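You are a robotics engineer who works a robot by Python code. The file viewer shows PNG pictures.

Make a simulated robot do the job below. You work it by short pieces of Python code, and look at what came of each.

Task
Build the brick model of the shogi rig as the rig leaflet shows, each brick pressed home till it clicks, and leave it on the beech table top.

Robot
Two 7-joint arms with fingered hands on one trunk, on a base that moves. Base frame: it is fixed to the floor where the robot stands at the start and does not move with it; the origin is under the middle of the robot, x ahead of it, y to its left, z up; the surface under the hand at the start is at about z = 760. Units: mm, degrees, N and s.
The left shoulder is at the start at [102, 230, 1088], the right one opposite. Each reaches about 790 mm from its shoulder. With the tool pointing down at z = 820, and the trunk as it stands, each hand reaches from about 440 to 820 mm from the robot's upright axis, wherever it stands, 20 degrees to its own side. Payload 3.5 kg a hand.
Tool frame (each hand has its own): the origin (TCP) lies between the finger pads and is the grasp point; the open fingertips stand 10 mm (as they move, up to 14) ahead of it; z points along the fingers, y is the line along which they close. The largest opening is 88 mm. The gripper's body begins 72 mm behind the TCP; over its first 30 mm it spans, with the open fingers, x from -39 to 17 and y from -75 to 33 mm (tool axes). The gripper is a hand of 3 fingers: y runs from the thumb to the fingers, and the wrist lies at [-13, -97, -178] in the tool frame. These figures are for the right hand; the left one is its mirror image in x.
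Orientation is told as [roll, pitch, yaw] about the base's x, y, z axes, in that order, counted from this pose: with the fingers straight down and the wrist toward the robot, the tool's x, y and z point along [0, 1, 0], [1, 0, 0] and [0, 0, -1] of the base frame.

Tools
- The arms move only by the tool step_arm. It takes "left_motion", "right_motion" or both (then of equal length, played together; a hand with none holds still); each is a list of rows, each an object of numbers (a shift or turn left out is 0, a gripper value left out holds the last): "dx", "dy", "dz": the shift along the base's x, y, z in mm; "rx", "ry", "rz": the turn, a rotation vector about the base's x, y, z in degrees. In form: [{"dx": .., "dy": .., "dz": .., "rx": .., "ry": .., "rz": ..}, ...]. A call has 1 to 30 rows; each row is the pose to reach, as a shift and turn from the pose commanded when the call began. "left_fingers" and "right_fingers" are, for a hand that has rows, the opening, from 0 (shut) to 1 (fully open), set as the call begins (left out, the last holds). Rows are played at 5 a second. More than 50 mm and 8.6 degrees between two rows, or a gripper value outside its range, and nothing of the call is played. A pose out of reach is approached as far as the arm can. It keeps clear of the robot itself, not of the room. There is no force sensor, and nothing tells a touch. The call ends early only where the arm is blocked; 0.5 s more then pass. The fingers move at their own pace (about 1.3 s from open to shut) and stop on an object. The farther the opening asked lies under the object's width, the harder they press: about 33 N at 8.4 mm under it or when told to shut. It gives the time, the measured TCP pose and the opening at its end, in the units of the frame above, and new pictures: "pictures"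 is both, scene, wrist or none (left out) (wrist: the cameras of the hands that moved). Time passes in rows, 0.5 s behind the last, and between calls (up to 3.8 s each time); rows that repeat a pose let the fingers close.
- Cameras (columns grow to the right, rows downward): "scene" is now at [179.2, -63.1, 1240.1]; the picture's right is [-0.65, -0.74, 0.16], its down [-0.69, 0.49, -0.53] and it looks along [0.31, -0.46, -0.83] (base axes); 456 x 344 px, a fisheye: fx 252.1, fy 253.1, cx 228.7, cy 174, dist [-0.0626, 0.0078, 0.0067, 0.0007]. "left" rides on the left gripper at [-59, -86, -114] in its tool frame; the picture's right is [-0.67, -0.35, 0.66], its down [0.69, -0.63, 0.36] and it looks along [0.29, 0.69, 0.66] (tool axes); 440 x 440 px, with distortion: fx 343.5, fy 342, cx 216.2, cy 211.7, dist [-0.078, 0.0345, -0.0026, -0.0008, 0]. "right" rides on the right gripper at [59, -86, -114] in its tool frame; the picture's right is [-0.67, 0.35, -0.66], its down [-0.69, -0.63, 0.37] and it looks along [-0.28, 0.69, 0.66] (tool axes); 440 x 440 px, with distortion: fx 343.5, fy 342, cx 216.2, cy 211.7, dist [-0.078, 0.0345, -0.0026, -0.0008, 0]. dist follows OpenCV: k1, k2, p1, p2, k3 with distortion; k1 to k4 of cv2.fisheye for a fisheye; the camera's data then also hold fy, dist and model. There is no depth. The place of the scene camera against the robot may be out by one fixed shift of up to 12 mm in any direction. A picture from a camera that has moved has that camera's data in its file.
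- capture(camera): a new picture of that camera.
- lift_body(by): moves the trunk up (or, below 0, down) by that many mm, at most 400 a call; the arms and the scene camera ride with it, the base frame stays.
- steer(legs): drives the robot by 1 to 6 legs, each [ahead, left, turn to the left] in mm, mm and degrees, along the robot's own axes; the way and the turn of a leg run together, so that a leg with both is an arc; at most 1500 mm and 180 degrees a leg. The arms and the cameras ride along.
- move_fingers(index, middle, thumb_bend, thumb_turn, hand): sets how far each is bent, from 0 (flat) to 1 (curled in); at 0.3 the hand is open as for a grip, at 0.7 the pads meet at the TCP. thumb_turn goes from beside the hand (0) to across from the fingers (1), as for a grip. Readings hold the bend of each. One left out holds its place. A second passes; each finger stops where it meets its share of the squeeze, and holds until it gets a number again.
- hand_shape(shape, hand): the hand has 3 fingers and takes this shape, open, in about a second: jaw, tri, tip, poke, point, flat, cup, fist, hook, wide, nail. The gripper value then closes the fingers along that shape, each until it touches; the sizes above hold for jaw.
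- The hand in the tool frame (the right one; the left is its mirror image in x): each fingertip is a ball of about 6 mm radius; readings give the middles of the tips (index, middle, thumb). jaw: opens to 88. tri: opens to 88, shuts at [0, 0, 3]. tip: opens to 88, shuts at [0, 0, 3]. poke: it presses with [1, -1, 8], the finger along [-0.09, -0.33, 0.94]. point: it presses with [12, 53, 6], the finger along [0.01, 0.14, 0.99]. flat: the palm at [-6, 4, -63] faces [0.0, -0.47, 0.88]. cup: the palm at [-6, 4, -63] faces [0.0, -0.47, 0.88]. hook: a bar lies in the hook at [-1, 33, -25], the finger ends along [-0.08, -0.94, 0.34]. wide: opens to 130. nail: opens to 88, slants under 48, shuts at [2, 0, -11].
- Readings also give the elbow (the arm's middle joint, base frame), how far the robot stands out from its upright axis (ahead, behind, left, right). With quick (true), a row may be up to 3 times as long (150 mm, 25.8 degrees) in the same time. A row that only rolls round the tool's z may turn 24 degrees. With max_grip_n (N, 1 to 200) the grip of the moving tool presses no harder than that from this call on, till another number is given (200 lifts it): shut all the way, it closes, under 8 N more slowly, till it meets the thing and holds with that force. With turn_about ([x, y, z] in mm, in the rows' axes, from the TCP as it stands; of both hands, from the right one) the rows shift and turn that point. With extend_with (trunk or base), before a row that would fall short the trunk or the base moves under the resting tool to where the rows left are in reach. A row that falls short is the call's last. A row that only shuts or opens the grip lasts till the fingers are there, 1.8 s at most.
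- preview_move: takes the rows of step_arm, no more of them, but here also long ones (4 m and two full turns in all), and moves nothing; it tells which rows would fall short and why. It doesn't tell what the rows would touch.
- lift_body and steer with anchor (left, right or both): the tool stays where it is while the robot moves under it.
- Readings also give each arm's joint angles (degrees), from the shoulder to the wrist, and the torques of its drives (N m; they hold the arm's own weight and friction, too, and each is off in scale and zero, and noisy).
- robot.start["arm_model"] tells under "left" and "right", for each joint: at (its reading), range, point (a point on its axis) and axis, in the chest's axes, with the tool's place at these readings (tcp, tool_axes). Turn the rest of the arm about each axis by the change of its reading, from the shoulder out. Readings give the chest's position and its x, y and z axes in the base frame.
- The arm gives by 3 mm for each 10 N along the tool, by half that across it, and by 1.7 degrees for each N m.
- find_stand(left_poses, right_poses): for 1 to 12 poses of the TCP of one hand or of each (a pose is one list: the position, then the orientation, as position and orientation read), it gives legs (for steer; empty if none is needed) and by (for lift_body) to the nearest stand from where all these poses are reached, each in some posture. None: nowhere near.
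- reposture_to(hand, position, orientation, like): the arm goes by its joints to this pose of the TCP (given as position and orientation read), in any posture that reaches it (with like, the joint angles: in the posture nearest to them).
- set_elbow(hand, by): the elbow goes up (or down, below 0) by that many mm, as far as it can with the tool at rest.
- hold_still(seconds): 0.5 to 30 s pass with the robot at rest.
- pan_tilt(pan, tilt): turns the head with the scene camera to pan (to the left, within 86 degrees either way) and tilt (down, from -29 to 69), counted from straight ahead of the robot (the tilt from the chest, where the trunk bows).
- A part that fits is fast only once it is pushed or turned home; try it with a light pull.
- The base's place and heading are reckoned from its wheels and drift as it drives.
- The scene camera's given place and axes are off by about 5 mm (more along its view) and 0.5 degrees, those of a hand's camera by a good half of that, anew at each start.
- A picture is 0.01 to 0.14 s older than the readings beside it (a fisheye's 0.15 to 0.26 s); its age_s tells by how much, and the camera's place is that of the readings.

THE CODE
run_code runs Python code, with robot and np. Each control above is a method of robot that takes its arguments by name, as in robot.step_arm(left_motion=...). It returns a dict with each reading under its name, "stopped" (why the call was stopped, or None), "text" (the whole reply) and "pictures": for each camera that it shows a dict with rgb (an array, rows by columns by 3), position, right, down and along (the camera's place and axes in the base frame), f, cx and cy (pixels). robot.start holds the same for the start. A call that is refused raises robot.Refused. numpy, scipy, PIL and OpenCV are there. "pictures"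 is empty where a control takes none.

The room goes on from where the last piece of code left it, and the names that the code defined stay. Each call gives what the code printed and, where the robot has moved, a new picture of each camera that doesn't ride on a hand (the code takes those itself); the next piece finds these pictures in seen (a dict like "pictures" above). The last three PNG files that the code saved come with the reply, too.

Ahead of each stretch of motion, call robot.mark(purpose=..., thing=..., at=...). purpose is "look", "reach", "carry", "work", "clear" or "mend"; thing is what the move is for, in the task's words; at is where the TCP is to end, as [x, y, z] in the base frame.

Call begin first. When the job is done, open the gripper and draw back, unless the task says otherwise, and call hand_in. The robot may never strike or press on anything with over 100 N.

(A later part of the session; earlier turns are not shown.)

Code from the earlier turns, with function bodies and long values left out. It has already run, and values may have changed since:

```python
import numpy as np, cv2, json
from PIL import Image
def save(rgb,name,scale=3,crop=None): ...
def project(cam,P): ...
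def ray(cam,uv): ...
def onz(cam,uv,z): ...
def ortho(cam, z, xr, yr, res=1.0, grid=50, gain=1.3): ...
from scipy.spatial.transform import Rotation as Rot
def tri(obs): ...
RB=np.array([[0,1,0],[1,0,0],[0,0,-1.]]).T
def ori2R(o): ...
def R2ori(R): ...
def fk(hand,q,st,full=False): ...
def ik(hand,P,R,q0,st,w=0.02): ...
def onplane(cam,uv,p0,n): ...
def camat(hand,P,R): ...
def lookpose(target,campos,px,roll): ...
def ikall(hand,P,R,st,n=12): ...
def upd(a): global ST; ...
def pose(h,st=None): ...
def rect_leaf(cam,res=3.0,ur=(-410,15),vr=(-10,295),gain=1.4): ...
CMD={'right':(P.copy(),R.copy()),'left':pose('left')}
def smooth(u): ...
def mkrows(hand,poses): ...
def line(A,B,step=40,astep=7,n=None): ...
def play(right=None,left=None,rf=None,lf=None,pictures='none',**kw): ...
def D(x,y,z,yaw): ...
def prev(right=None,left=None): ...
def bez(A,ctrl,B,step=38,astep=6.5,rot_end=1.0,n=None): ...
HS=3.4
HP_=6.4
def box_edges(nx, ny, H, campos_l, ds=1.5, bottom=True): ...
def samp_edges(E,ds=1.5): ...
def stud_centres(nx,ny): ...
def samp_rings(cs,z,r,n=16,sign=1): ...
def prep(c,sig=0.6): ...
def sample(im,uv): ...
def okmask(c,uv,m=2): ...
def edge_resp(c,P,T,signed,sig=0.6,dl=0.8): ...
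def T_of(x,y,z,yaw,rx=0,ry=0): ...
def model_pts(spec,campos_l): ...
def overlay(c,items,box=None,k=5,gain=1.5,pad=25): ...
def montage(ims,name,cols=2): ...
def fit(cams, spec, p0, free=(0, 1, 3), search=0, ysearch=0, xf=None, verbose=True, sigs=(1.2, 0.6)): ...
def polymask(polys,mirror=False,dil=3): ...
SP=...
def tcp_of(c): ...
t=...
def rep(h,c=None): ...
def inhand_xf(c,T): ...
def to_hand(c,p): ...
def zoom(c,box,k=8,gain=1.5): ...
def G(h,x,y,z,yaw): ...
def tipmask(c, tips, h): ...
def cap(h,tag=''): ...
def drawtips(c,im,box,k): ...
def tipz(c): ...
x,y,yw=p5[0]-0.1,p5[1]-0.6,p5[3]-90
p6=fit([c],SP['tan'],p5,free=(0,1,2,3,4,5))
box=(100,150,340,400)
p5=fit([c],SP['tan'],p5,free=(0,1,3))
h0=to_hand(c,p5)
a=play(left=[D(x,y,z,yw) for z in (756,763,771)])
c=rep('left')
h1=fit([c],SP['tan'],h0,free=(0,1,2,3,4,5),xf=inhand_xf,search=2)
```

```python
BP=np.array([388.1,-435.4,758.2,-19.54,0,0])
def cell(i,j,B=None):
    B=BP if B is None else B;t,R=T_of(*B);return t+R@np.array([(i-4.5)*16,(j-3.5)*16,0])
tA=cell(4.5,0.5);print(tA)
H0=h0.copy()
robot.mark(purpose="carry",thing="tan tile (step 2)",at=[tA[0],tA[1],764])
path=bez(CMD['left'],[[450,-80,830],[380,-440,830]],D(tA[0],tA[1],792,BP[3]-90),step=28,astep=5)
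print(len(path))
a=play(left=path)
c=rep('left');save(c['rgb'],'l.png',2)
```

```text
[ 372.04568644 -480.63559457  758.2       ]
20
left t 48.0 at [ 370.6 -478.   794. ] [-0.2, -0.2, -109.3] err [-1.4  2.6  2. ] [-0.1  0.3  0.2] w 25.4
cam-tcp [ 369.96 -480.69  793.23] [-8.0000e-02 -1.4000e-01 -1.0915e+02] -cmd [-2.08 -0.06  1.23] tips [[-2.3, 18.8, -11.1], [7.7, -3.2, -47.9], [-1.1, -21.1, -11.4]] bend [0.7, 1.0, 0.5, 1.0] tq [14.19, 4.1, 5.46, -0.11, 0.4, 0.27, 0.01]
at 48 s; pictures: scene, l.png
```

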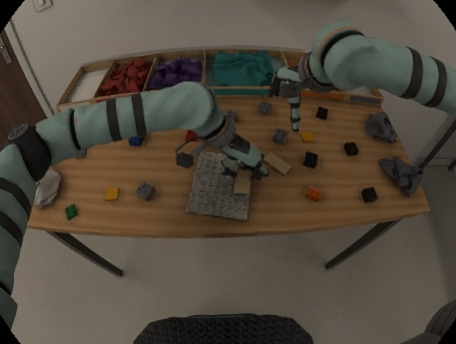

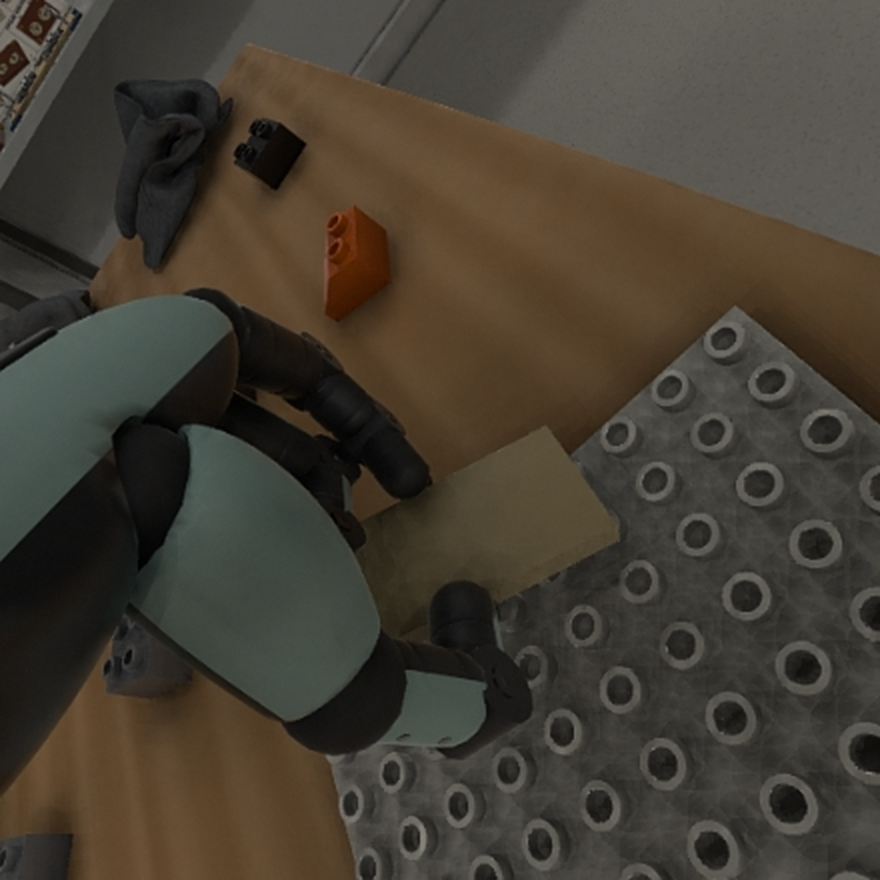

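```python
def mk(poly,k=2): return polymask([np.array(poly)/k],dil=2)
c=cap('left')
NAILM=mk([[0,380],[100,320],[200,290],[330,345],[420,455],[432,490],[400,500],[365,470],[365,545],[385,630],[430,640],[430,595],[460,578],[495,600],[505,650],[532,700],[515,735],[450,760],[380,745],[330,757],[285,725],[135,600],[0,800]])
c['mask']=NAILM.copy()
best=None
for rx in (10,20,30):
    h=fit([c],SP['tan'],[-1,-0.5,3,89.5,rx,-3],free=(0,1,2,3,4,5),xf=inhand_xf,search=4)
    if best is None or fit.score>best[0]:best=(fit.score,h)
h1=best[1]
def sil(c,spec,T,dil=3):
    a_=spec['nx']*8;b_=spec['ny']*8;Hh=spec['H']+(HS if spec.get('studs',True) else 0)
    P=np.array([[sx*a_,sy*b_,z] for sx in(-1,1) for sy in(-1,1) for z in(0,Hh)]);uv=project(c,P@T[1].T+T[0])
    m=np.zeros(c['rgb'].shape[:2],np.uint8)
    if np.abs(uv).max()<5000: cv2.fillConvexPoly(m,cv2.convexHull(uv.round().astype(np.int32)),1)
    return cv2.dilate(m,np.ones((2*dil+1,2*dil+1),np.uint8))
cb=dict(c);cb['mask']=c['mask']|sil(c,SP['tan'],inhand_xf(c,T_of(*h1)))
B1=fit([cb],SP['base'],BP,free=(0,1,2,3),search=5)
B2=fit([cb],SP['base'],B1,free=(0,1,2,3,4,5))
for hs,ro,ri in((2.8,4.8,3),(3.4,4.8,3),(4,4.8,3),(4.6,4.8,3),(3.4,4.6,3),(3.4,4.8,3.2),(3.4,4.8,2.8)):
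    fit([cb],dict(SP['base'],hs=hs,ro=ro,ri=ri,name=str((hs,ro,ri))),B1,free=(0,1,2,3),sigs=(0.6,))
montage([overlay(cb,[(SP['base'],T_of(*B2))],box=(150,130,440,440),k=3.5,gain=2),overlay(c,[(SP['tan'],inhand_xf(c,T_of(*h1)))],box=(150,190,330,350),k=4,gain=2.2)],'o.png')
```

```text
tan [  7.05   3.31 -10.61  82.88  22.22 -28.9 ] score 2.88 n 96
tan [-0.69  1.53 -0.2  89.39 24.92 -0.3 ] score 2.70 n 88
tan [-0.51  1.6  -0.46 89.34 24.9  -0.49] score 2.67 n 90
base [ 386.33 -436.95  762.26  -20.14    0.      0.  ] score 4.28 n 1029
base [ 3.8631e+02 -4.3687e+02  7.6238e+02 -2.0160e+01  2.6000e-01  8.0000e-02] score 4.29 n 1028
(2.8, 4.8, 3) [ 386.33 -436.95  762.86  -20.14    0.      0.  ] score 4.21 n 1036
(3.4, 4.8, 3) [ 386.33 -436.95  762.26  -20.14    0.      0.  ] score 4.28 n 1031
(4, 4.8, 3) [ 386.32 -436.93  761.7   -20.14    0.      0.  ] score 4.32 n 1029
(4.6, 4.8, 3) [ 386.3  -436.91  761.17  -20.13    0.      0.  ] score 4.33 n 1026
(3.4, 4.6, 3) [ 386.33 -436.96  762.26  -20.13    0.      0.  ] score 4.39 n 1031
(3.4, 4.8, 3.2) [ 386.33 -436.97  762.22  -20.14    0.      0.  ] score 3.99 n 1033
(3.4, 4.8, 2.8) [ 386.32 -436.93  762.28  -20.15    0.      0.  ] score 4.19 n 1029
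at 48 s; pictures: o.png
```

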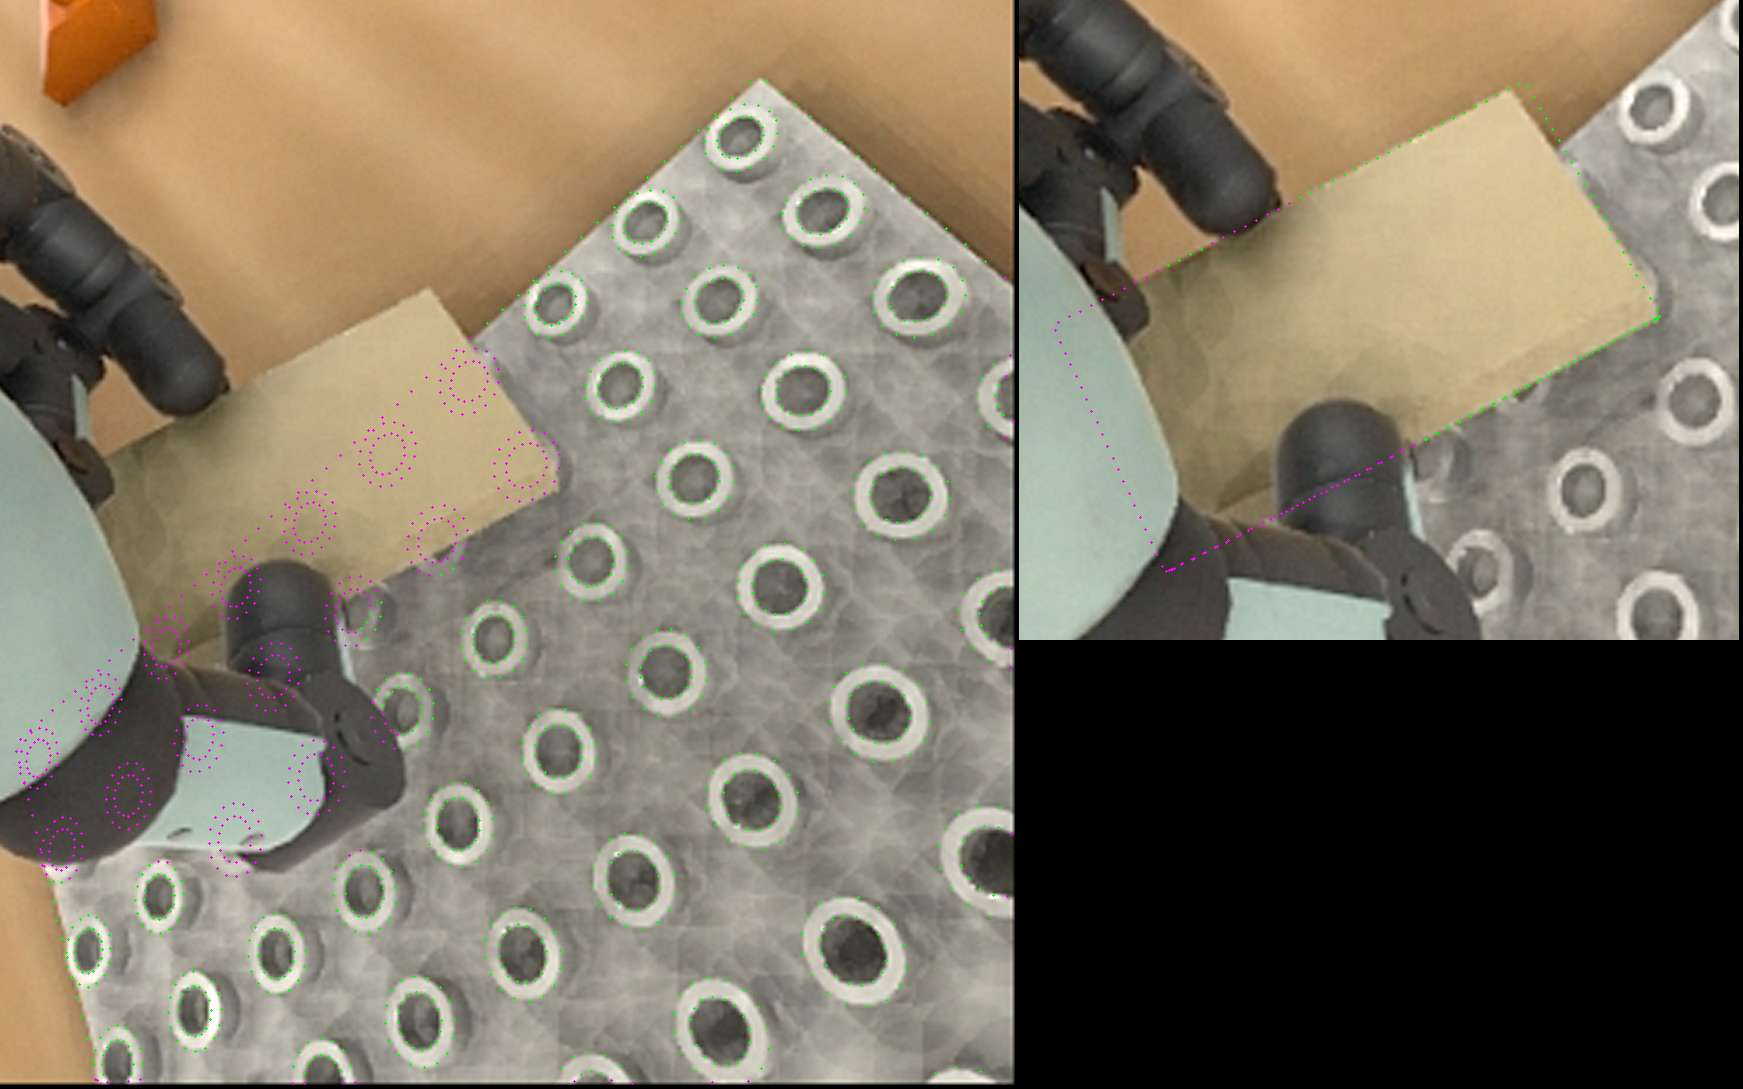

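```python
HS=4.2;RO=4.65
ims=[]
for rx in (12,18,24):
    h=fit([c],SP['tan'],[-1.2,-0.76+6*np.sin(np.radians(rx)),4.2,89.7,rx,-2],free=(0,1,2,3,4,5),xf=inhand_xf,sigs=(0.8,0.6))
    ims.append(overlay(c,[(SP['tan'],inhand_xf(c,T_of(*h)))],box=(170,200,320,330),k=5,gain=2.2))
ims.append(zoom(c,(170,200,320,330),5,2.2))
montage(ims,'o.png')
```

```text
tan [-0.75  1.51 -0.1  89.47 25.03 -0.33] score 2.68 n 90
tan [ 4.46  2.65 -5.28 89.2  22.73  7.25] score 1.89 n 100
tan [-0.71  1.52 -0.16 89.41 24.97 -0.29] score 2.68 n 89
at 48 s; pictures: o.png
```

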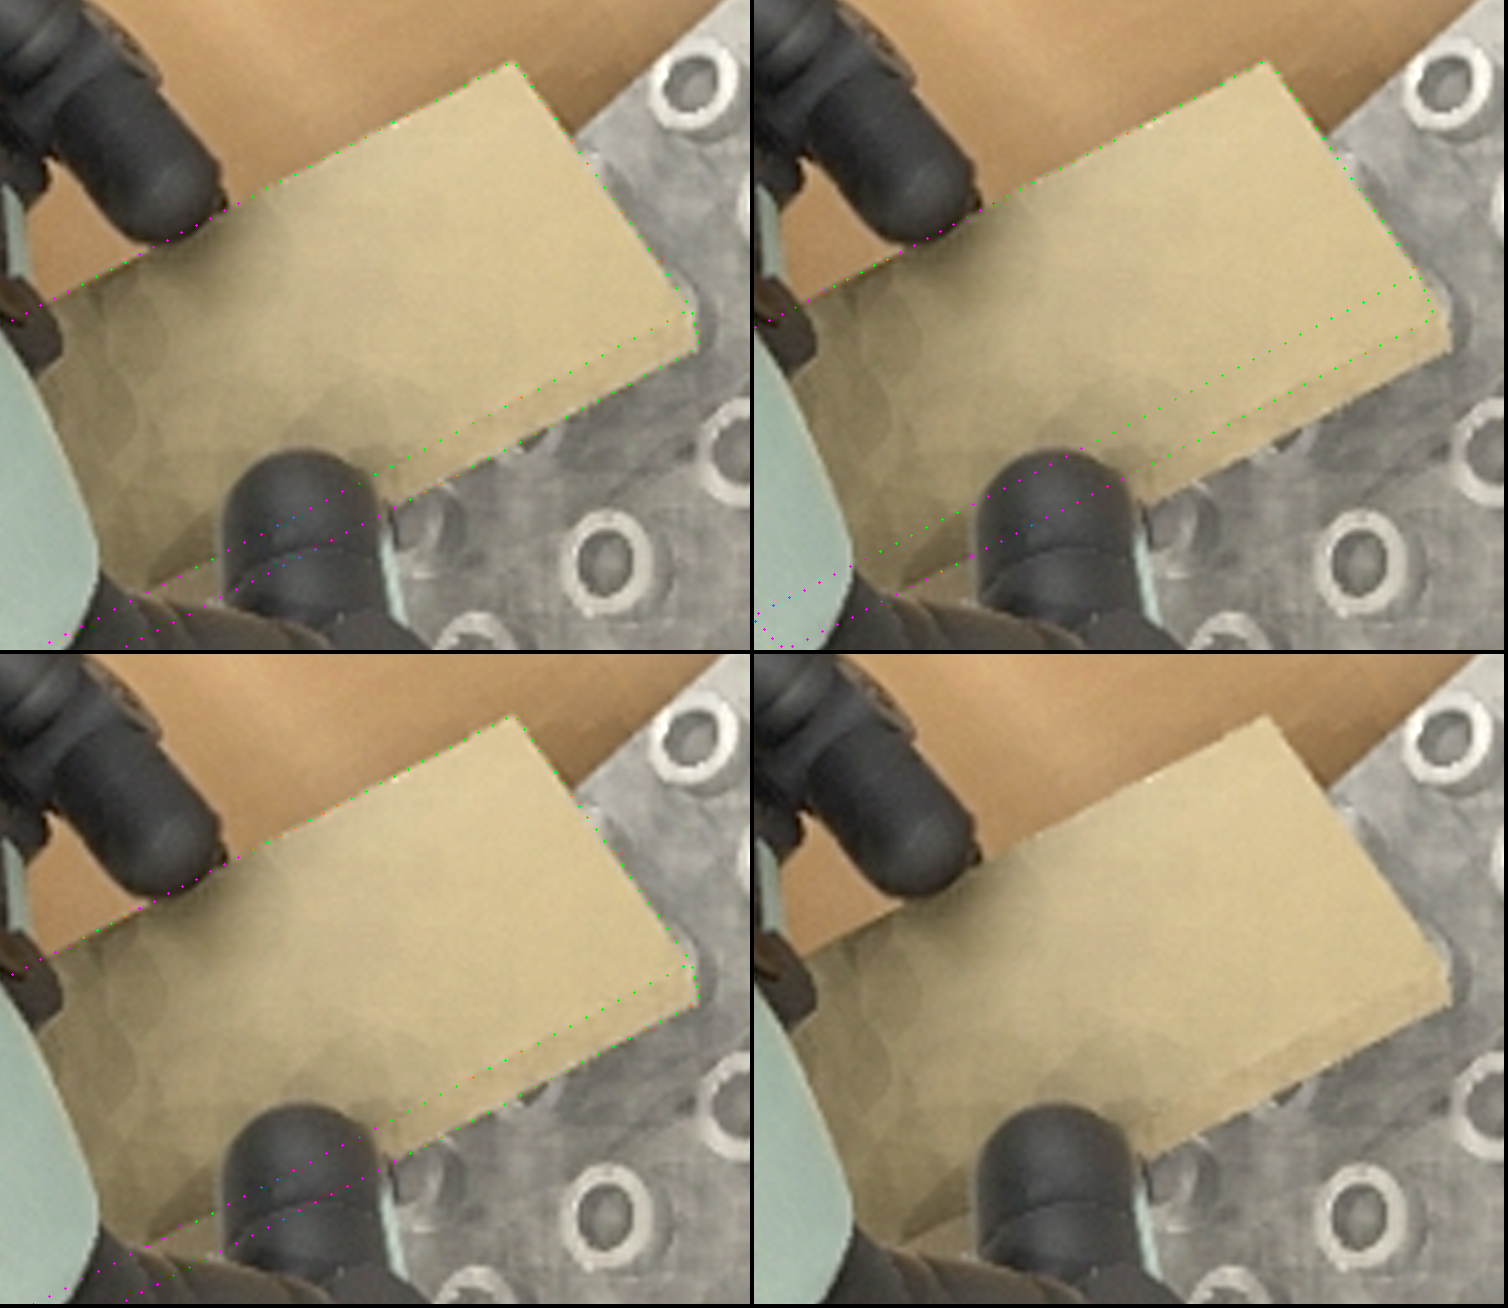

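```python
BP=fit([cb],SP['base'],B1,free=(0,1,2,3));ZST=BP[2]+HP_+HS
def want(hpose,tgt,yaw):
    # tool pose that brings the held part (pose hpose in the hand) level to tgt, yaw
    t,Rp=T_of(*hpose);F=Rot.from_euler('z',yaw,degrees=True).as_matrix()@Rp.T
    return np.array(tgt,float)-F@t,F@RB
def corr(c,T):
    # command that should give the camera-measured pose T
    P,R=tcp_of(c);Pc,Rc=c['cmd'];return T[0]+(Pc-P),Rc@R.T@T[1]
def up(T,dz): return (T[0]+[0,0,dz],T[1])
H=[-0.7,-0.65,-0.95,89.45,0,0]
tg=cell(4.5,0.5);tg[2]=ZST
T=corr(c,want(H,tg,BP[3]));print(T[0],R2ori(T[1]))
a=play(left=[up(T,dz) for dz in (17,13,9,6,3.5,2.5)])
def look(h,spec,H,mask=None,extra=(),search=2):
    c=rep(h)
    if mask is not None:c['mask']=mask.copy()
    hh=fit([c],spec,H,free=(0,1,2,3,4,5),xf=inhand_xf,search=search)
    Th=inhand_xf(c,T_of(*hh));cb=dict(c);cb['mask']=c['mask']|sil(c,spec,Th)
    for sp,TT in extra: cb['mask']|=sil(c,sp,TT)
    B=fit([cb],SP['base'],BP,free=(0,1,2,3),search=2)
    t,R=T_of(*B);loc=R.T@(Th[0]-t);Rl=R.T@Th[1]
    print('part on base: i %.3f j %.3f'%(loc[0]/16+4.5,loc[1]/16+3.5),'mm',loc.round(2),'over plate top %.2f'%(loc[2]-HP_),'ypr',Rot.from_matrix(Rl).as_euler('zyx',degrees=True).round(2))
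    return c,cb,hh,B
c,cb,h1,B=look('left',SP['tan'],[-0.7,-0.3,-0.9,89.45,5,0],NAILM)
montage([overlay(c,[(SP['tan'],inhand_xf(c,T_of(*h1)))],box=(150,180,350,380),k=5,gain=2.2)],'o.png')
```

```text
base [ 386.31 -436.93  761.53  -20.13    0.      0.  ] score 4.43 n 1031
[ 372.25090194 -482.81631369  771.84232516] [ 8.15339684e-02  1.43362561e-01 -1.09970403e+02]
left t 49.4 at [ 370.7 -479.9  775.8] [0.1, -0.1, -109.8] err [-1.6  2.9  1.5] [-0.2  0.1  0.2] w 25.4
cam-tcp [ 371.19 -481.37  774.94] [ 2.000e-01 -9.000e-02 -1.098e+02] -cmd [-1.06  1.44  0.6 ] tips [[-0.8, 17.9, -9.5], [7.7, -3.2, -47.9], [-1.1, -21.1, -11.4]] bend [0.7, 1.0, 0.5, 1.0] tq [14.66, 4.23, 5.33, 0.02, 0.29, 0.32, 0.02]
tan [ 0.86  0.73 -1.91 89.74 10.72 -1.51] score 2.81 n 115
base [ 387.27 -436.56  760.67  -20.18    0.      0.  ] score 4.31 n 984
part on base: i 4.570 j 0.471 mm [  1.12 -48.47  12.37] over plate top 5.97 ypr [ -0.02 -10.93  -1.54]
at 49 s; pictures: scene, o.png
```

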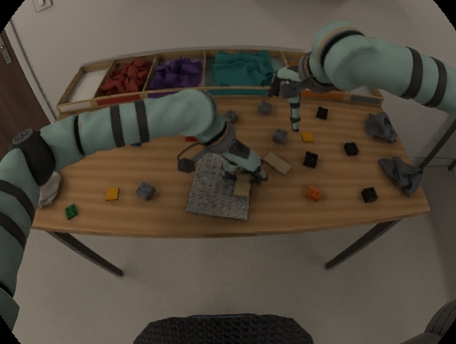

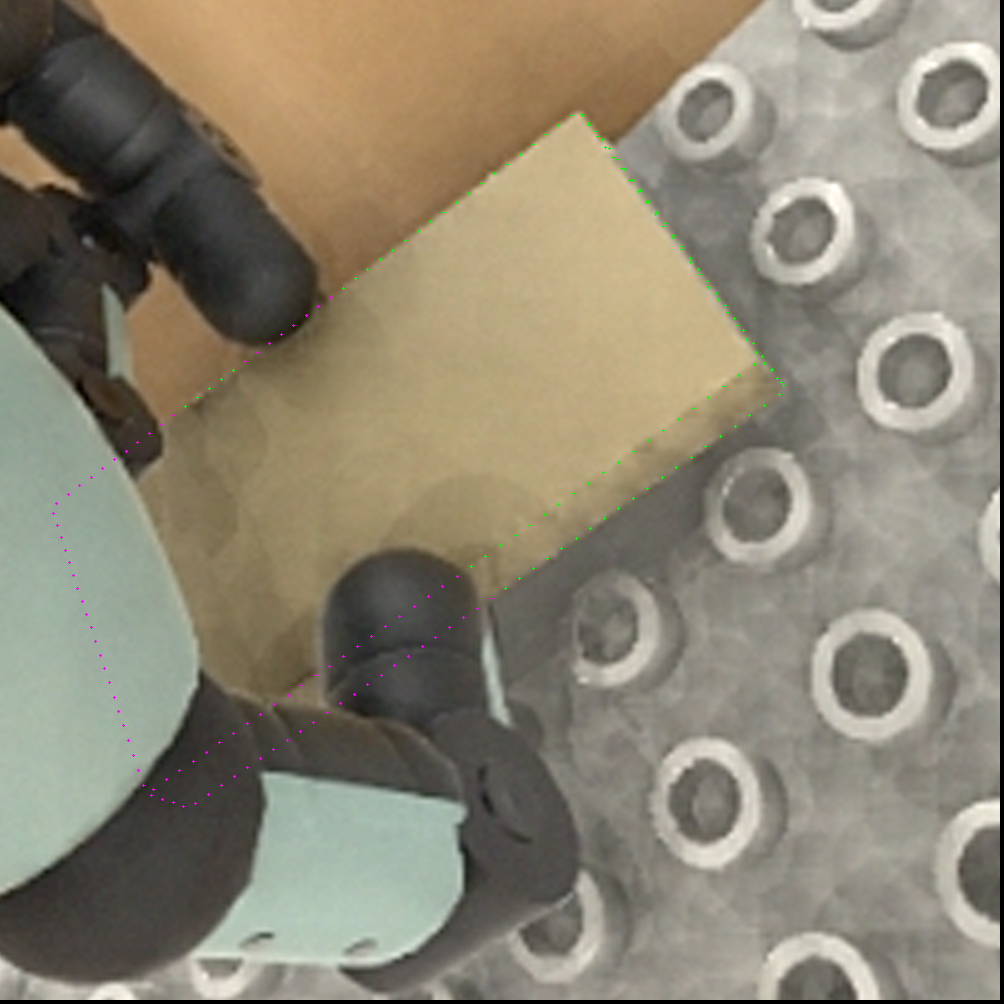

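```python
BP=B.copy();Rb=T_of(*BP)[1]
T=CMD['left'];d=Rb@np.array([-0.4,0.3,0])
a=play(left=[(T[0]+d+[0,0,dz],T[1]) for dz in (-2,-4,-5.5,-6.5)])
c,cb,h1,B=look('left',SP['tan'],[0,0,-1.5,89.6,3,-1],NAILM)
montage([overlay(c,[(SP['tan'],inhand_xf(c,T_of(*h1)))],box=(150,180,350,380),k=5,gain=2.2)],'o.png')
```

```text
left t 50.4 at [ 370.1 -481.3  770.8] [0.1, -0.1, -109.8] err [-1.9  1.1  3. ] [-0.2  0.1  0.2] w 25.7
cam-tcp [ 369.38 -482.16  768.55] [ 1.8000e-01  2.0000e-02 -1.0982e+02] -cmd [-2.6   0.24  0.71] tips [[-1.2, 17.9, -10.9], [7.7, -3.2, -47.9], [-1.1, -21.1, -11.4]] bend [0.7, 1.0, 0.5, 1.0] tq [12.76, 2.64, 4.17, -0.31, 0.34, 0.09, -0.04]
tan [ 0.94 -0.23 -1.71 92.34  3.1  -3.67] score 2.04 n 116
base [ 386.41 -437.07  759.9   -20.2     0.      0.  ] score 4.21 n 980
part on base: i 4.460 j 0.429 mm [ -0.63 -49.14   6.94] over plate top 0.54 ypr [ 2.61 -3.3  -3.63]
at 50 s; pictures: scene, o.png
```

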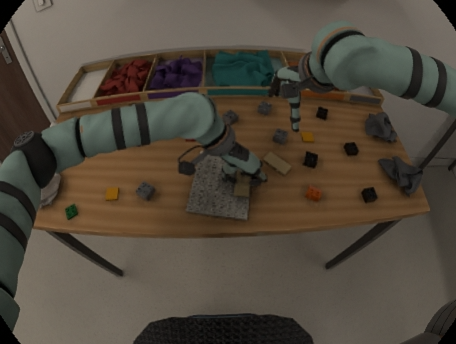

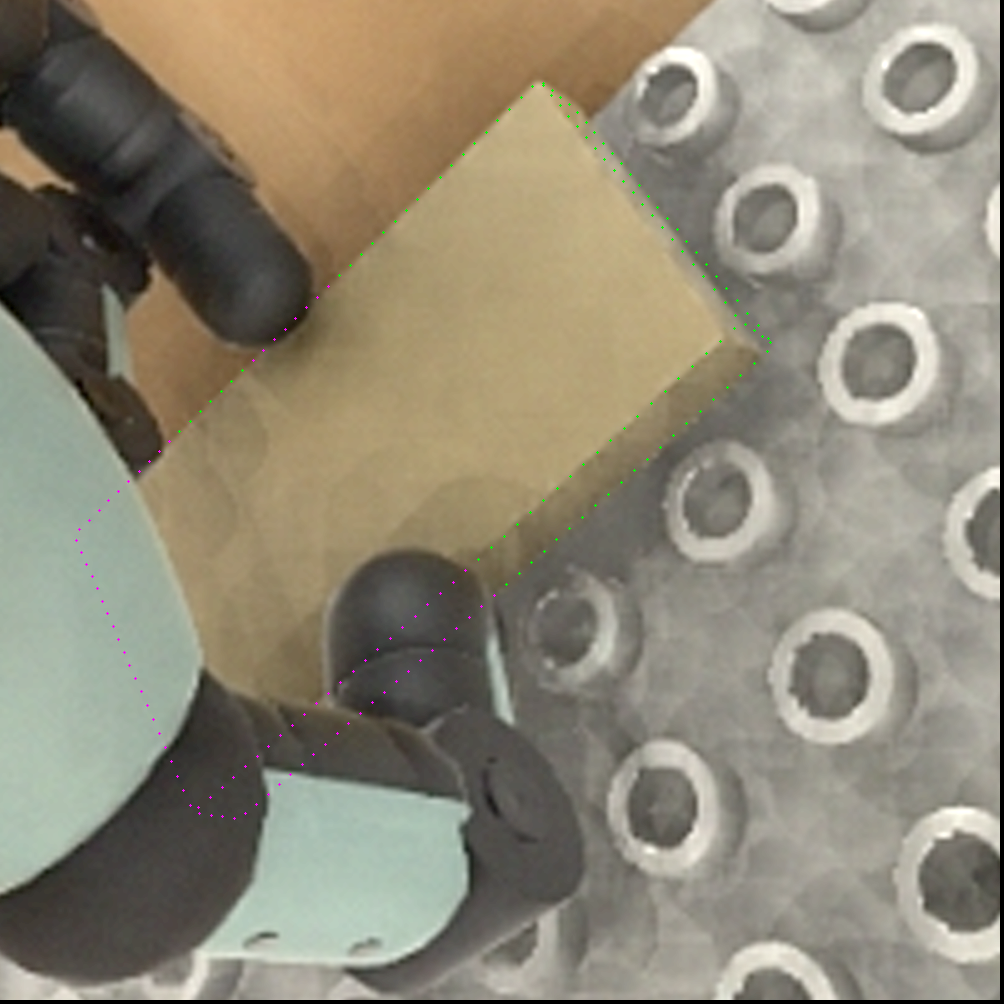

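```python
def base_xf(B):
    t,R=T_of(*B);return lambda c,T:(t+R@T[0],R@T[1])
def loc(i,j,z,yaw=0): return [(i-4.5)*16,(j-3.5)*16,HP_+z,yaw,0,0]
def onbase(c,spec,B,i,j,z,yaw=0,free=(0,1,2,3,4,5),dzs=(0,1.5,3,4.5),show=True):
    best=None;n0=np.array(loc(i,j,z,yaw))
    for dz in dzs:
        p=fit([c],spec,loc(i,j,z+dz,yaw),free=free,xf=base_xf(B),verbose=False,sigs=(0.9,0.6))
        if best is None or fit.score>best[0]:best=(fit.score,p)
    if show: print(spec['name'],'off nominal [di,dj,dz,yaw,rx,ry]',(best[1]-n0).round(2),'score %.2f'%best[0])
    return best[1]
p=onbase(c,SP['tan'],B,4.5,0.5,0);p_=onbase(c,SP['tan'],B,4.5,0.5,0,free=(2,4,5));p_=onbase(c,SP['tan'],B,4.5,0.5,0,free=(2,))
montage([overlay(c,[(SP['tan'],base_xf(B)(c,T_of(*p)))],box=(150,180,350,380),k=4,gain=2.2),overlay(c,[(SP['tan'],base_xf(B)(c,T_of(*loc(4.5,0.5,0))))],box=(150,180,350,380),k=4,gain=2.2)],'o.png')
```

```text
tan off nominal [di,dj,dz,yaw,rx,ry] [-1.1   0.9   3.03  0.44 -1.12 -0.4 ] score 2.17
tan off nominal [di,dj,dz,yaw,rx,ry] [ 0.    0.    1.99  0.   -1.76 -0.14] score 1.54
tan off nominal [di,dj,dz,yaw,rx,ry] [0.   0.   1.77 0.   0.   0.  ] score 1.36
at 50 s; pictures: o.png
```

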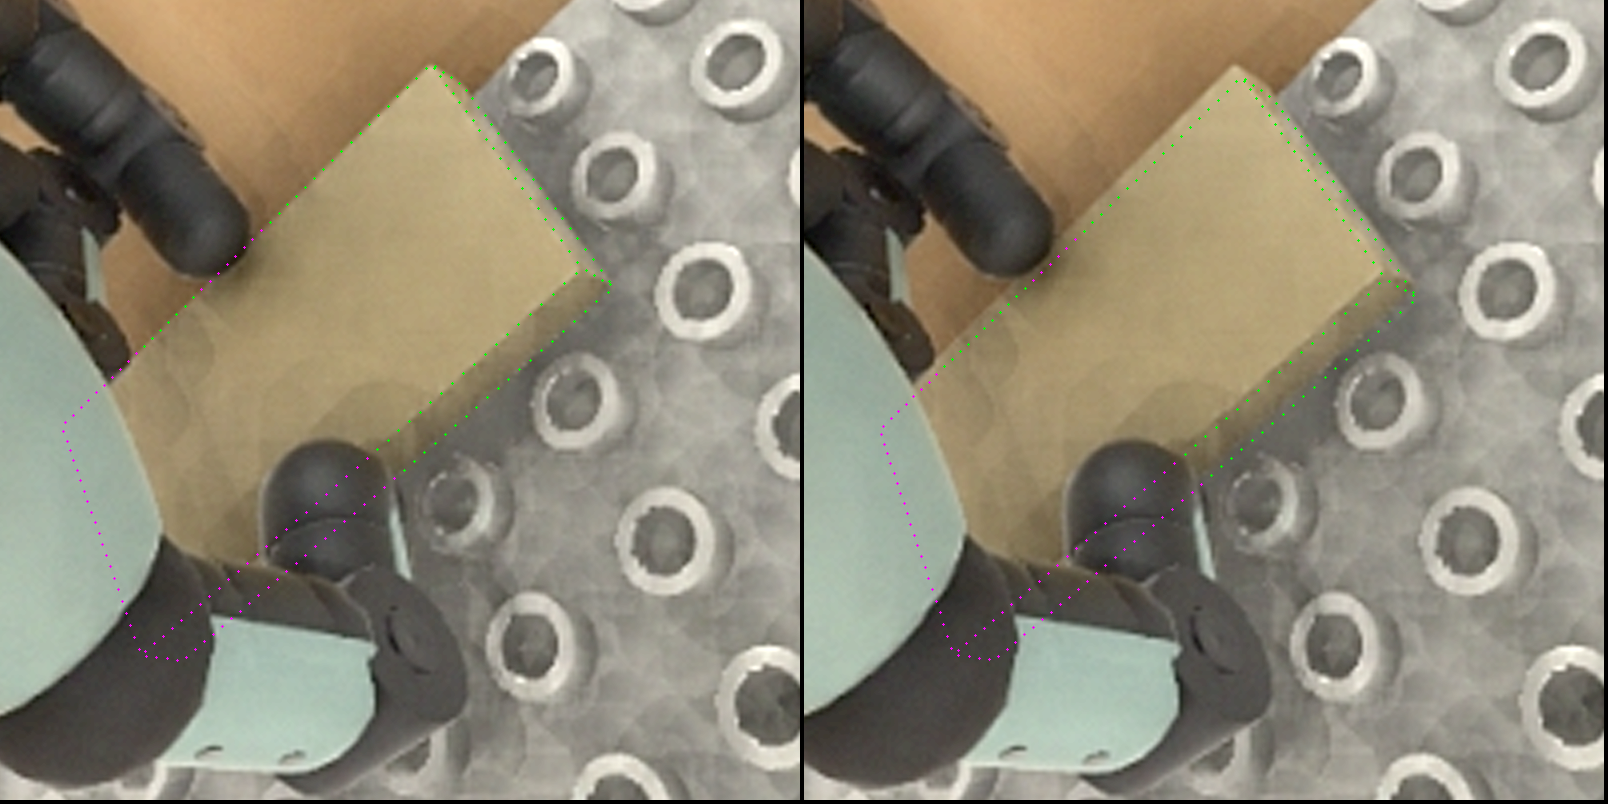

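```python
BP=B.copy();T=CMD['left']
robot.mark(purpose="work",thing="tan tile (step 2)",at=[T[0][0],T[0][1],775])
a=play(left=[T,T,up(T,3),up(T,12),up(T,24)],lf=42/88,max_grip_n=200)
a=upd(robot.hand_shape(shape='poke',hand='left'));print(a['left_fingertips'],a['left_bend'])
c=rep('left');save(c['rgb'],'l.png',2)
```

```text
left t 52.7 at [ 370.1 -480.9  792.6] [0.1, -0.1, -109.8] err [-1.9  1.5  0.8] [-0.2  0.1  0.2] w 41.8
[[-1.4, 1.3, 3.3], [7.7, -2.6, -37.6], [-10.6, 0.6, -30.4]] [0.7, 0.91, 1.0, 0.91]
cam-tcp [ 369.4  -482.64  791.38] [ 2.9000e-01 -6.0000e-02 -1.0973e+02] -cmd [-2.58 -0.25 -0.46] tips [[-1.4, 1.3, 3.3], [7.7, -2.6, -37.6], [-10.6, 0.6, -30.4]] bend [0.7, 0.91, 1.0, 0.91] tq [14.8, 3.89, 5.34, -0.28, 0.35, 0.24, 0.03]
at 54 s; pictures: scene, l.png
```

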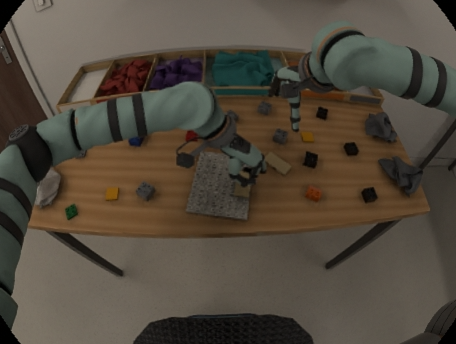

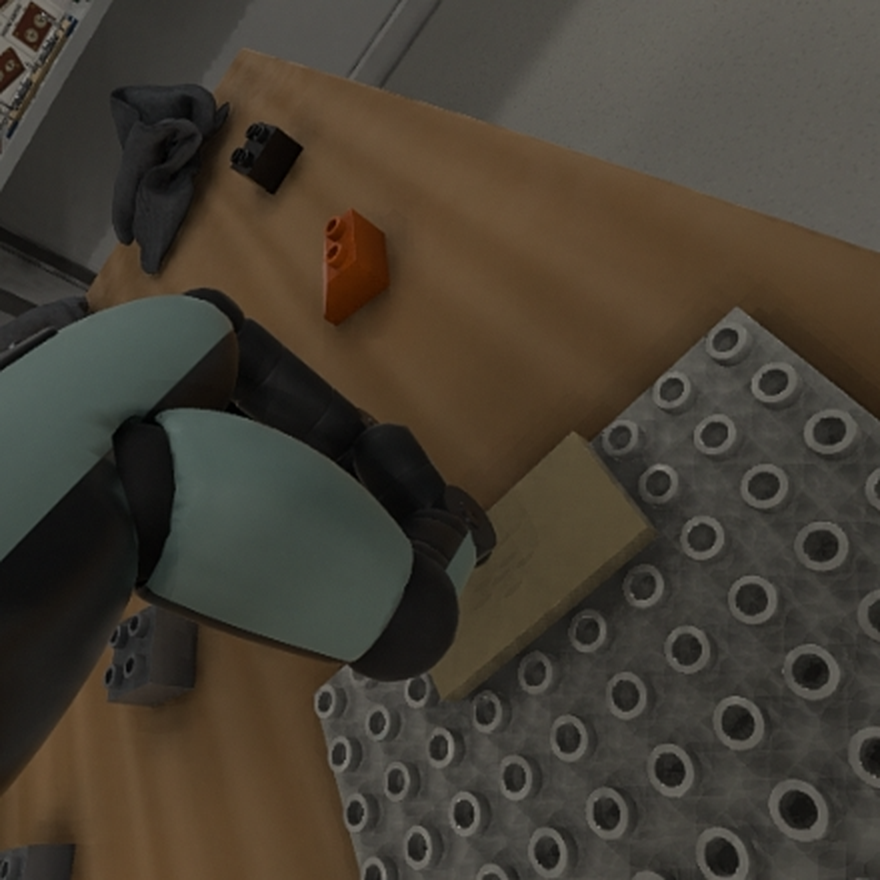

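```python
POKEM=mk([[0,380],[100,320],[200,290],[250,320],[370,415],[410,428],[445,480],[475,490],[498,530],[490,565],[462,590],[452,650],[400,685],[350,668],[140,600],[0,800]])
def mirror(m): return np.roll(m[:,::-1],-7,axis=1).copy()
def chk(c,spec,i,j,z,yaw=0,mask=None,extra=(),free=(2,),img=False,dzs=(0,1.5,3)):
    if mask is not None:c['mask']=mask.copy()
    cb=dict(c);cb['mask']=c['mask']|sil(c,spec,base_xf(BP)(c,T_of(*loc(i,j,z+1,yaw))),4)
    for sp,ll in extra: cb['mask']|=sil(c,sp,base_xf(BP)(c,T_of(*ll)),4)
    B=fit([cb],SP['base'],BP,free=(0,1,2,3),search=2)
    p=onbase(c,spec,B,i,j,z,yaw,free=free,dzs=dzs)
    return B,p,cb
B,p,cb=chk(c,SP['tan'],4.5,0.5,0,mask=POKEM);onbase(c,SP['tan'],B,4.5,0.5,0)
tg=cell(4.5,0.5,B);T=corr(c,(np.array([tg[0]+1.2,tg[1],785.0]),ori2R([0,0,-109.8])))
a=play(left=[up(T,dz) for dz in (3,0,-3,-6)])
c=rep('left');B,p,cb=chk(c,SP['tan'],4.5,0.5,0,mask=POKEM)
a=play(left=[up(T,dz) for dz in (-9,-12)])
c=rep('left');B,p,cb=chk(c,SP['tan'],4.5,0.5,0,mask=POKEM)
montage([overlay(c,[(SP['tan'],base_xf(B)(c,T_of(*p)))],box=(150,180,350,380),k=5,gain=2.2)],'o.png')
```

```text
base [ 386.35 -437.25  759.81  -20.11    0.      0.  ] score 4.48 n 1169
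tan off nominal [di,dj,dz,yaw,rx,ry] [0.   0.   0.91 0.   0.   0.  ] score 1.98
tan off nominal [di,dj,dz,yaw,rx,ry] [-1.16  0.94  2.83  1.49 -1.01 -2.05] score 2.68
left t 55.5 at [ 370.8 -482.2  785.5] [-0.3, -0.3, -109.8] err [-2.8 -0.1  6. ] [-0.4  0.3  0.2] w 0.1
cam-tcp [ 369.79 -483.02  784.16] [  -0.35   -0.27 -109.76] -cmd [-3.84 -0.94  4.7 ] tips [[-2.2, 0.2, 1.8], [8.0, -2.6, -39.8], [-5.4, -3.1, -33.8]] bend [0.71, 0.93, 1.0, 1.0] tq [9.07, 3.37, 0.1, -1.21, -0.32, -1.22, -0.08]
base [ 385.76 -437.12  759.99  -20.15    0.      0.  ] score 4.01 n 1160
tan off nominal [di,dj,dz,yaw,rx,ry] [0.   0.   1.07 0.   0.   0.  ] score 1.74
left t 56.3 at [ 371.4 -483.5  784.8] [-0.5, -0.6, -109.8] err [-2.2 -1.4 11.3] [-0.7  0.5  0.2] w 0.1
cam-tcp [ 370.21 -484.47  783.7 ] [  -0.38   -0.58 -109.71] -cmd [-3.41 -2.39 10.25] tips [[-2.2, -1.6, 2.3], [8.0, -2.6, -39.8], [-5.4, -3.1, -33.8]] bend [0.72, 0.93, 1.0, 1.0] tq [5.76, 5.39, -4.44, -3.21, -1.77, -2.26, -0.32]
base [ 386.45 -436.88  760.1   -20.15    0.      0.  ] score 4.05 n 1133
tan off nominal [di,dj,dz,yaw,rx,ry] [0.   0.   0.98 0.   0.   0.  ] score 1.71
at 56 s; pictures: scene, o.png
```

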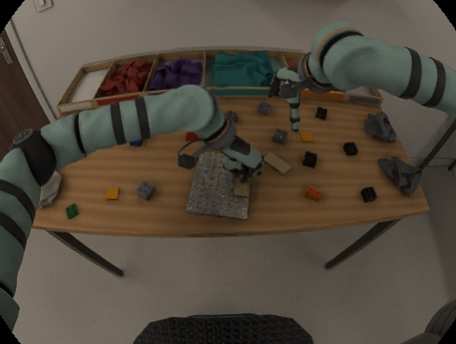

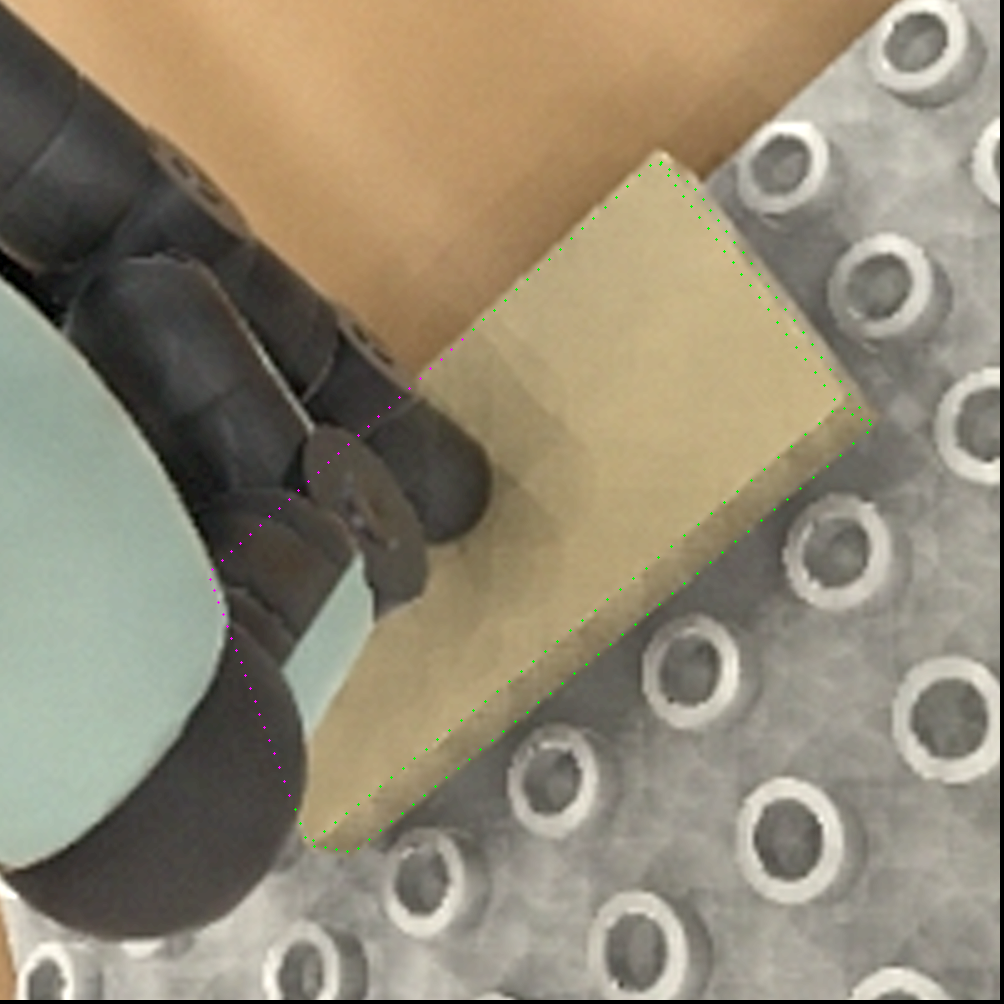

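```python
cpress=c;cbpress=cb;Bpress=B
a=play(left=[up(T,dz) for dz in (-5,3)])
c=rep('left');B,p,cb=chk(c,SP['tan'],4.5,0.5,0,mask=POKEM)
def profile(c,P,Tn,w=5,st=0.25,mask=True):
    uv=project(c,P);t=project(c,P+Tn*0.1)-uv;t/=np.linalg.norm(t,axis=1,keepdims=True);n=np.c_[t[:,1],-t[:,0]]
    ok=okmask(c,uv,w+1)&okmask(c,uv+n*w,1)&okmask(c,uv-n*w,1)
    if ok.sum()<3:return None
    s_=np.arange(-w,w+1e-6,st);im=np.asarray(c['rgb']).astype(float)
    pr=np.array([sample(im,uv[ok]+n[ok]*k).mean(0) for k in s_]);return s_,pr,n[ok].mean(0),P[ok].mean(0),ok.sum()
import matplotlib;matplotlib.use('Agg');import matplotlib.pyplot as plt
def plotprof(cs_edges,name='p.png',w=6):
    fig,ax=plt.subplots(2,(len(cs_edges)+1)//2,figsize=(14,7));ax=ax.ravel()
    for k,(cc,lab,p,q) in enumerate(cs_edges):
        P,Tn=samp_edges([(p,q)],0.5);o=profile(cc,P,Tn,w)
        if o is None: continue
        s_,pr,n,Pm,cnt=o
        J=[(project(cc,Pm+d)-project(cc,Pm))@n for d in (T_of(*B)[1]).T]
        for ch,col in enumerate('rgb'):ax[k].plot(s_,pr[:,ch],col)
        ax[k].set_title(lab+' px/mm i,j,z '+str(np.round(J,2)),fontsize=8);ax[k].grid()
    plt.tight_layout();plt.savefig(name,dpi=90);plt.close()
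t,Rb=T_of(*B);W=lambda i,j,z:t+Rb@np.array([i,j,z+HP_])
raw=dict(c);raw['mask']=None
plotprof([(c,'tile far top',W(-28,-64,6.4),W(-10,-64,6.4)),(c,'tile near top',W(-28,-32,6.4),W(25,-32,6.4)),(c,'tile near bottom',W(-28,-32,0),W(25,-32,0)),(c,'tile end top',W(-32,-60,6.4),W(-32,-36,6.4)),(c,'tile end bottom',W(-32,-60,0),W(-32,-36,0)),(c,'plate far edge',W(-78,-64,0),W(-38,-64,0)),(c,'plate -i edge',W(-80,-62,0),W(-80,-35,0)),(c,'plate +i edge',W(80,-30,0),W(80,30,0))])
Image.fromarray(zoom(c,(250,140,400,300),7,2.4)).save('o.png')
```

```text
left t 57.2 at [ 373.  -480.5  789. ] [-0.4, 0.0, -109.8] err [-0.6  1.6  0.5] [-0.1  0.2  0.2] w 0.1
cam-tcp [ 371.23 -481.4   788.23] [  -0.37   -0.13 -109.66] -cmd [-2.4   0.68 -0.23] tips [[-1.3, 3.4, 3.7], [8.0, -2.6, -39.8], [-5.4, -3.1, -33.8]] bend [0.7, 0.93, 1.0, 1.0] tq [14.54, 3.92, 5.31, -0.04, 0.43, 0.25, 0.0]
base [ 385.59 -437.11  760.8   -20.08    0.      0.  ] score 4.04 n 1181
tan off nominal [di,dj,dz,yaw,rx,ry] [0.   0.   0.95 0.   0.   0.  ] score 1.81
Traceback (most recent call last):
  File "code37", line 11, in <module>
    import matplotlib;matplotlib.use('Agg');import matplotlib.pyplot as plt
    ^^^^^^^^^^^^^^^^^
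ModuleNotFoundError: No module named 'matplotlib'
at 57 s; pictures: scene
```

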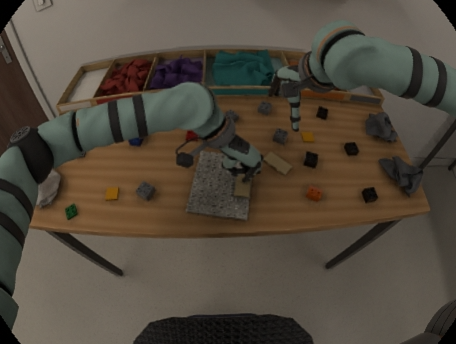

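```python
def plotprof(cs_edges,name='p.png',w=6,B=None,cols=4):
    ims=[]
    for k,(cc,lab,p,q) in enumerate(cs_edges):
        P,Tn=samp_edges([(p,q)],0.5);o=profile(cc,P,Tn,w);im=np.full((300,360,3),255,np.uint8)
        if o is not None:
            s_,pr,n,Pm,cnt=o
            J=[(project(cc,Pm+d)-project(cc,Pm))@n for d in (T_of(*(BP if B is None else B))[1]).T]
            lo,hi=pr.min(),pr.max()
            for g in range(-w,w+1):cv2.line(im,(int(180+g*170/w),40),(int(180+g*170/w),300),(0,0,0) if g==0 else (210,210,210),1)
            for ch,col in enumerate(((255,0,0),(0,160,0),(0,0,255))):
                cv2.polylines(im,[np.c_[180+s_*170/w,290-(pr[:,ch]-lo)/(hi-lo)*240].astype(np.int32)],False,col,1,cv2.LINE_AA)
            cv2.putText(im,lab,(5,14),0,0.5,(0,0,0),1);cv2.putText(im,'px/mm ijz '+str(np.round(J,2)),(5,32),0,0.45,(0,0,0),1)
        ims.append(im)
    montage(ims,name,cols)
t,Rb=T_of(*B);W=lambda i,j,z:t+Rb@np.array([i,j,z+HP_])
plotprof([(c,'tile far top',W(-28,-64,6.4),W(-10,-64,6.4)),(c,'tile near top',W(-28,-32,6.4),W(25,-32,6.4)),(c,'tile near bottom',W(-28,-32,0),W(25,-32,0)),(c,'tile end top',W(-32,-60,6.4),W(-32,-36,6.4)),(c,'tile end bottom',W(-32,-60,0),W(-32,-36,0)),(c,'plate far edge',W(-78,-64,0),W(-38,-64,0)),(c,'plate -i edge',W(-80,-62,0),W(-80,-35,0)),(c,'plate +i edge',W(80,-30,0),W(80,30,0))])
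Image.fromarray(zoom(c,(250,140,400,300),7,2.4)).save('o.png')
```

```text
at 57 s; pictures: p.png, o.png
```

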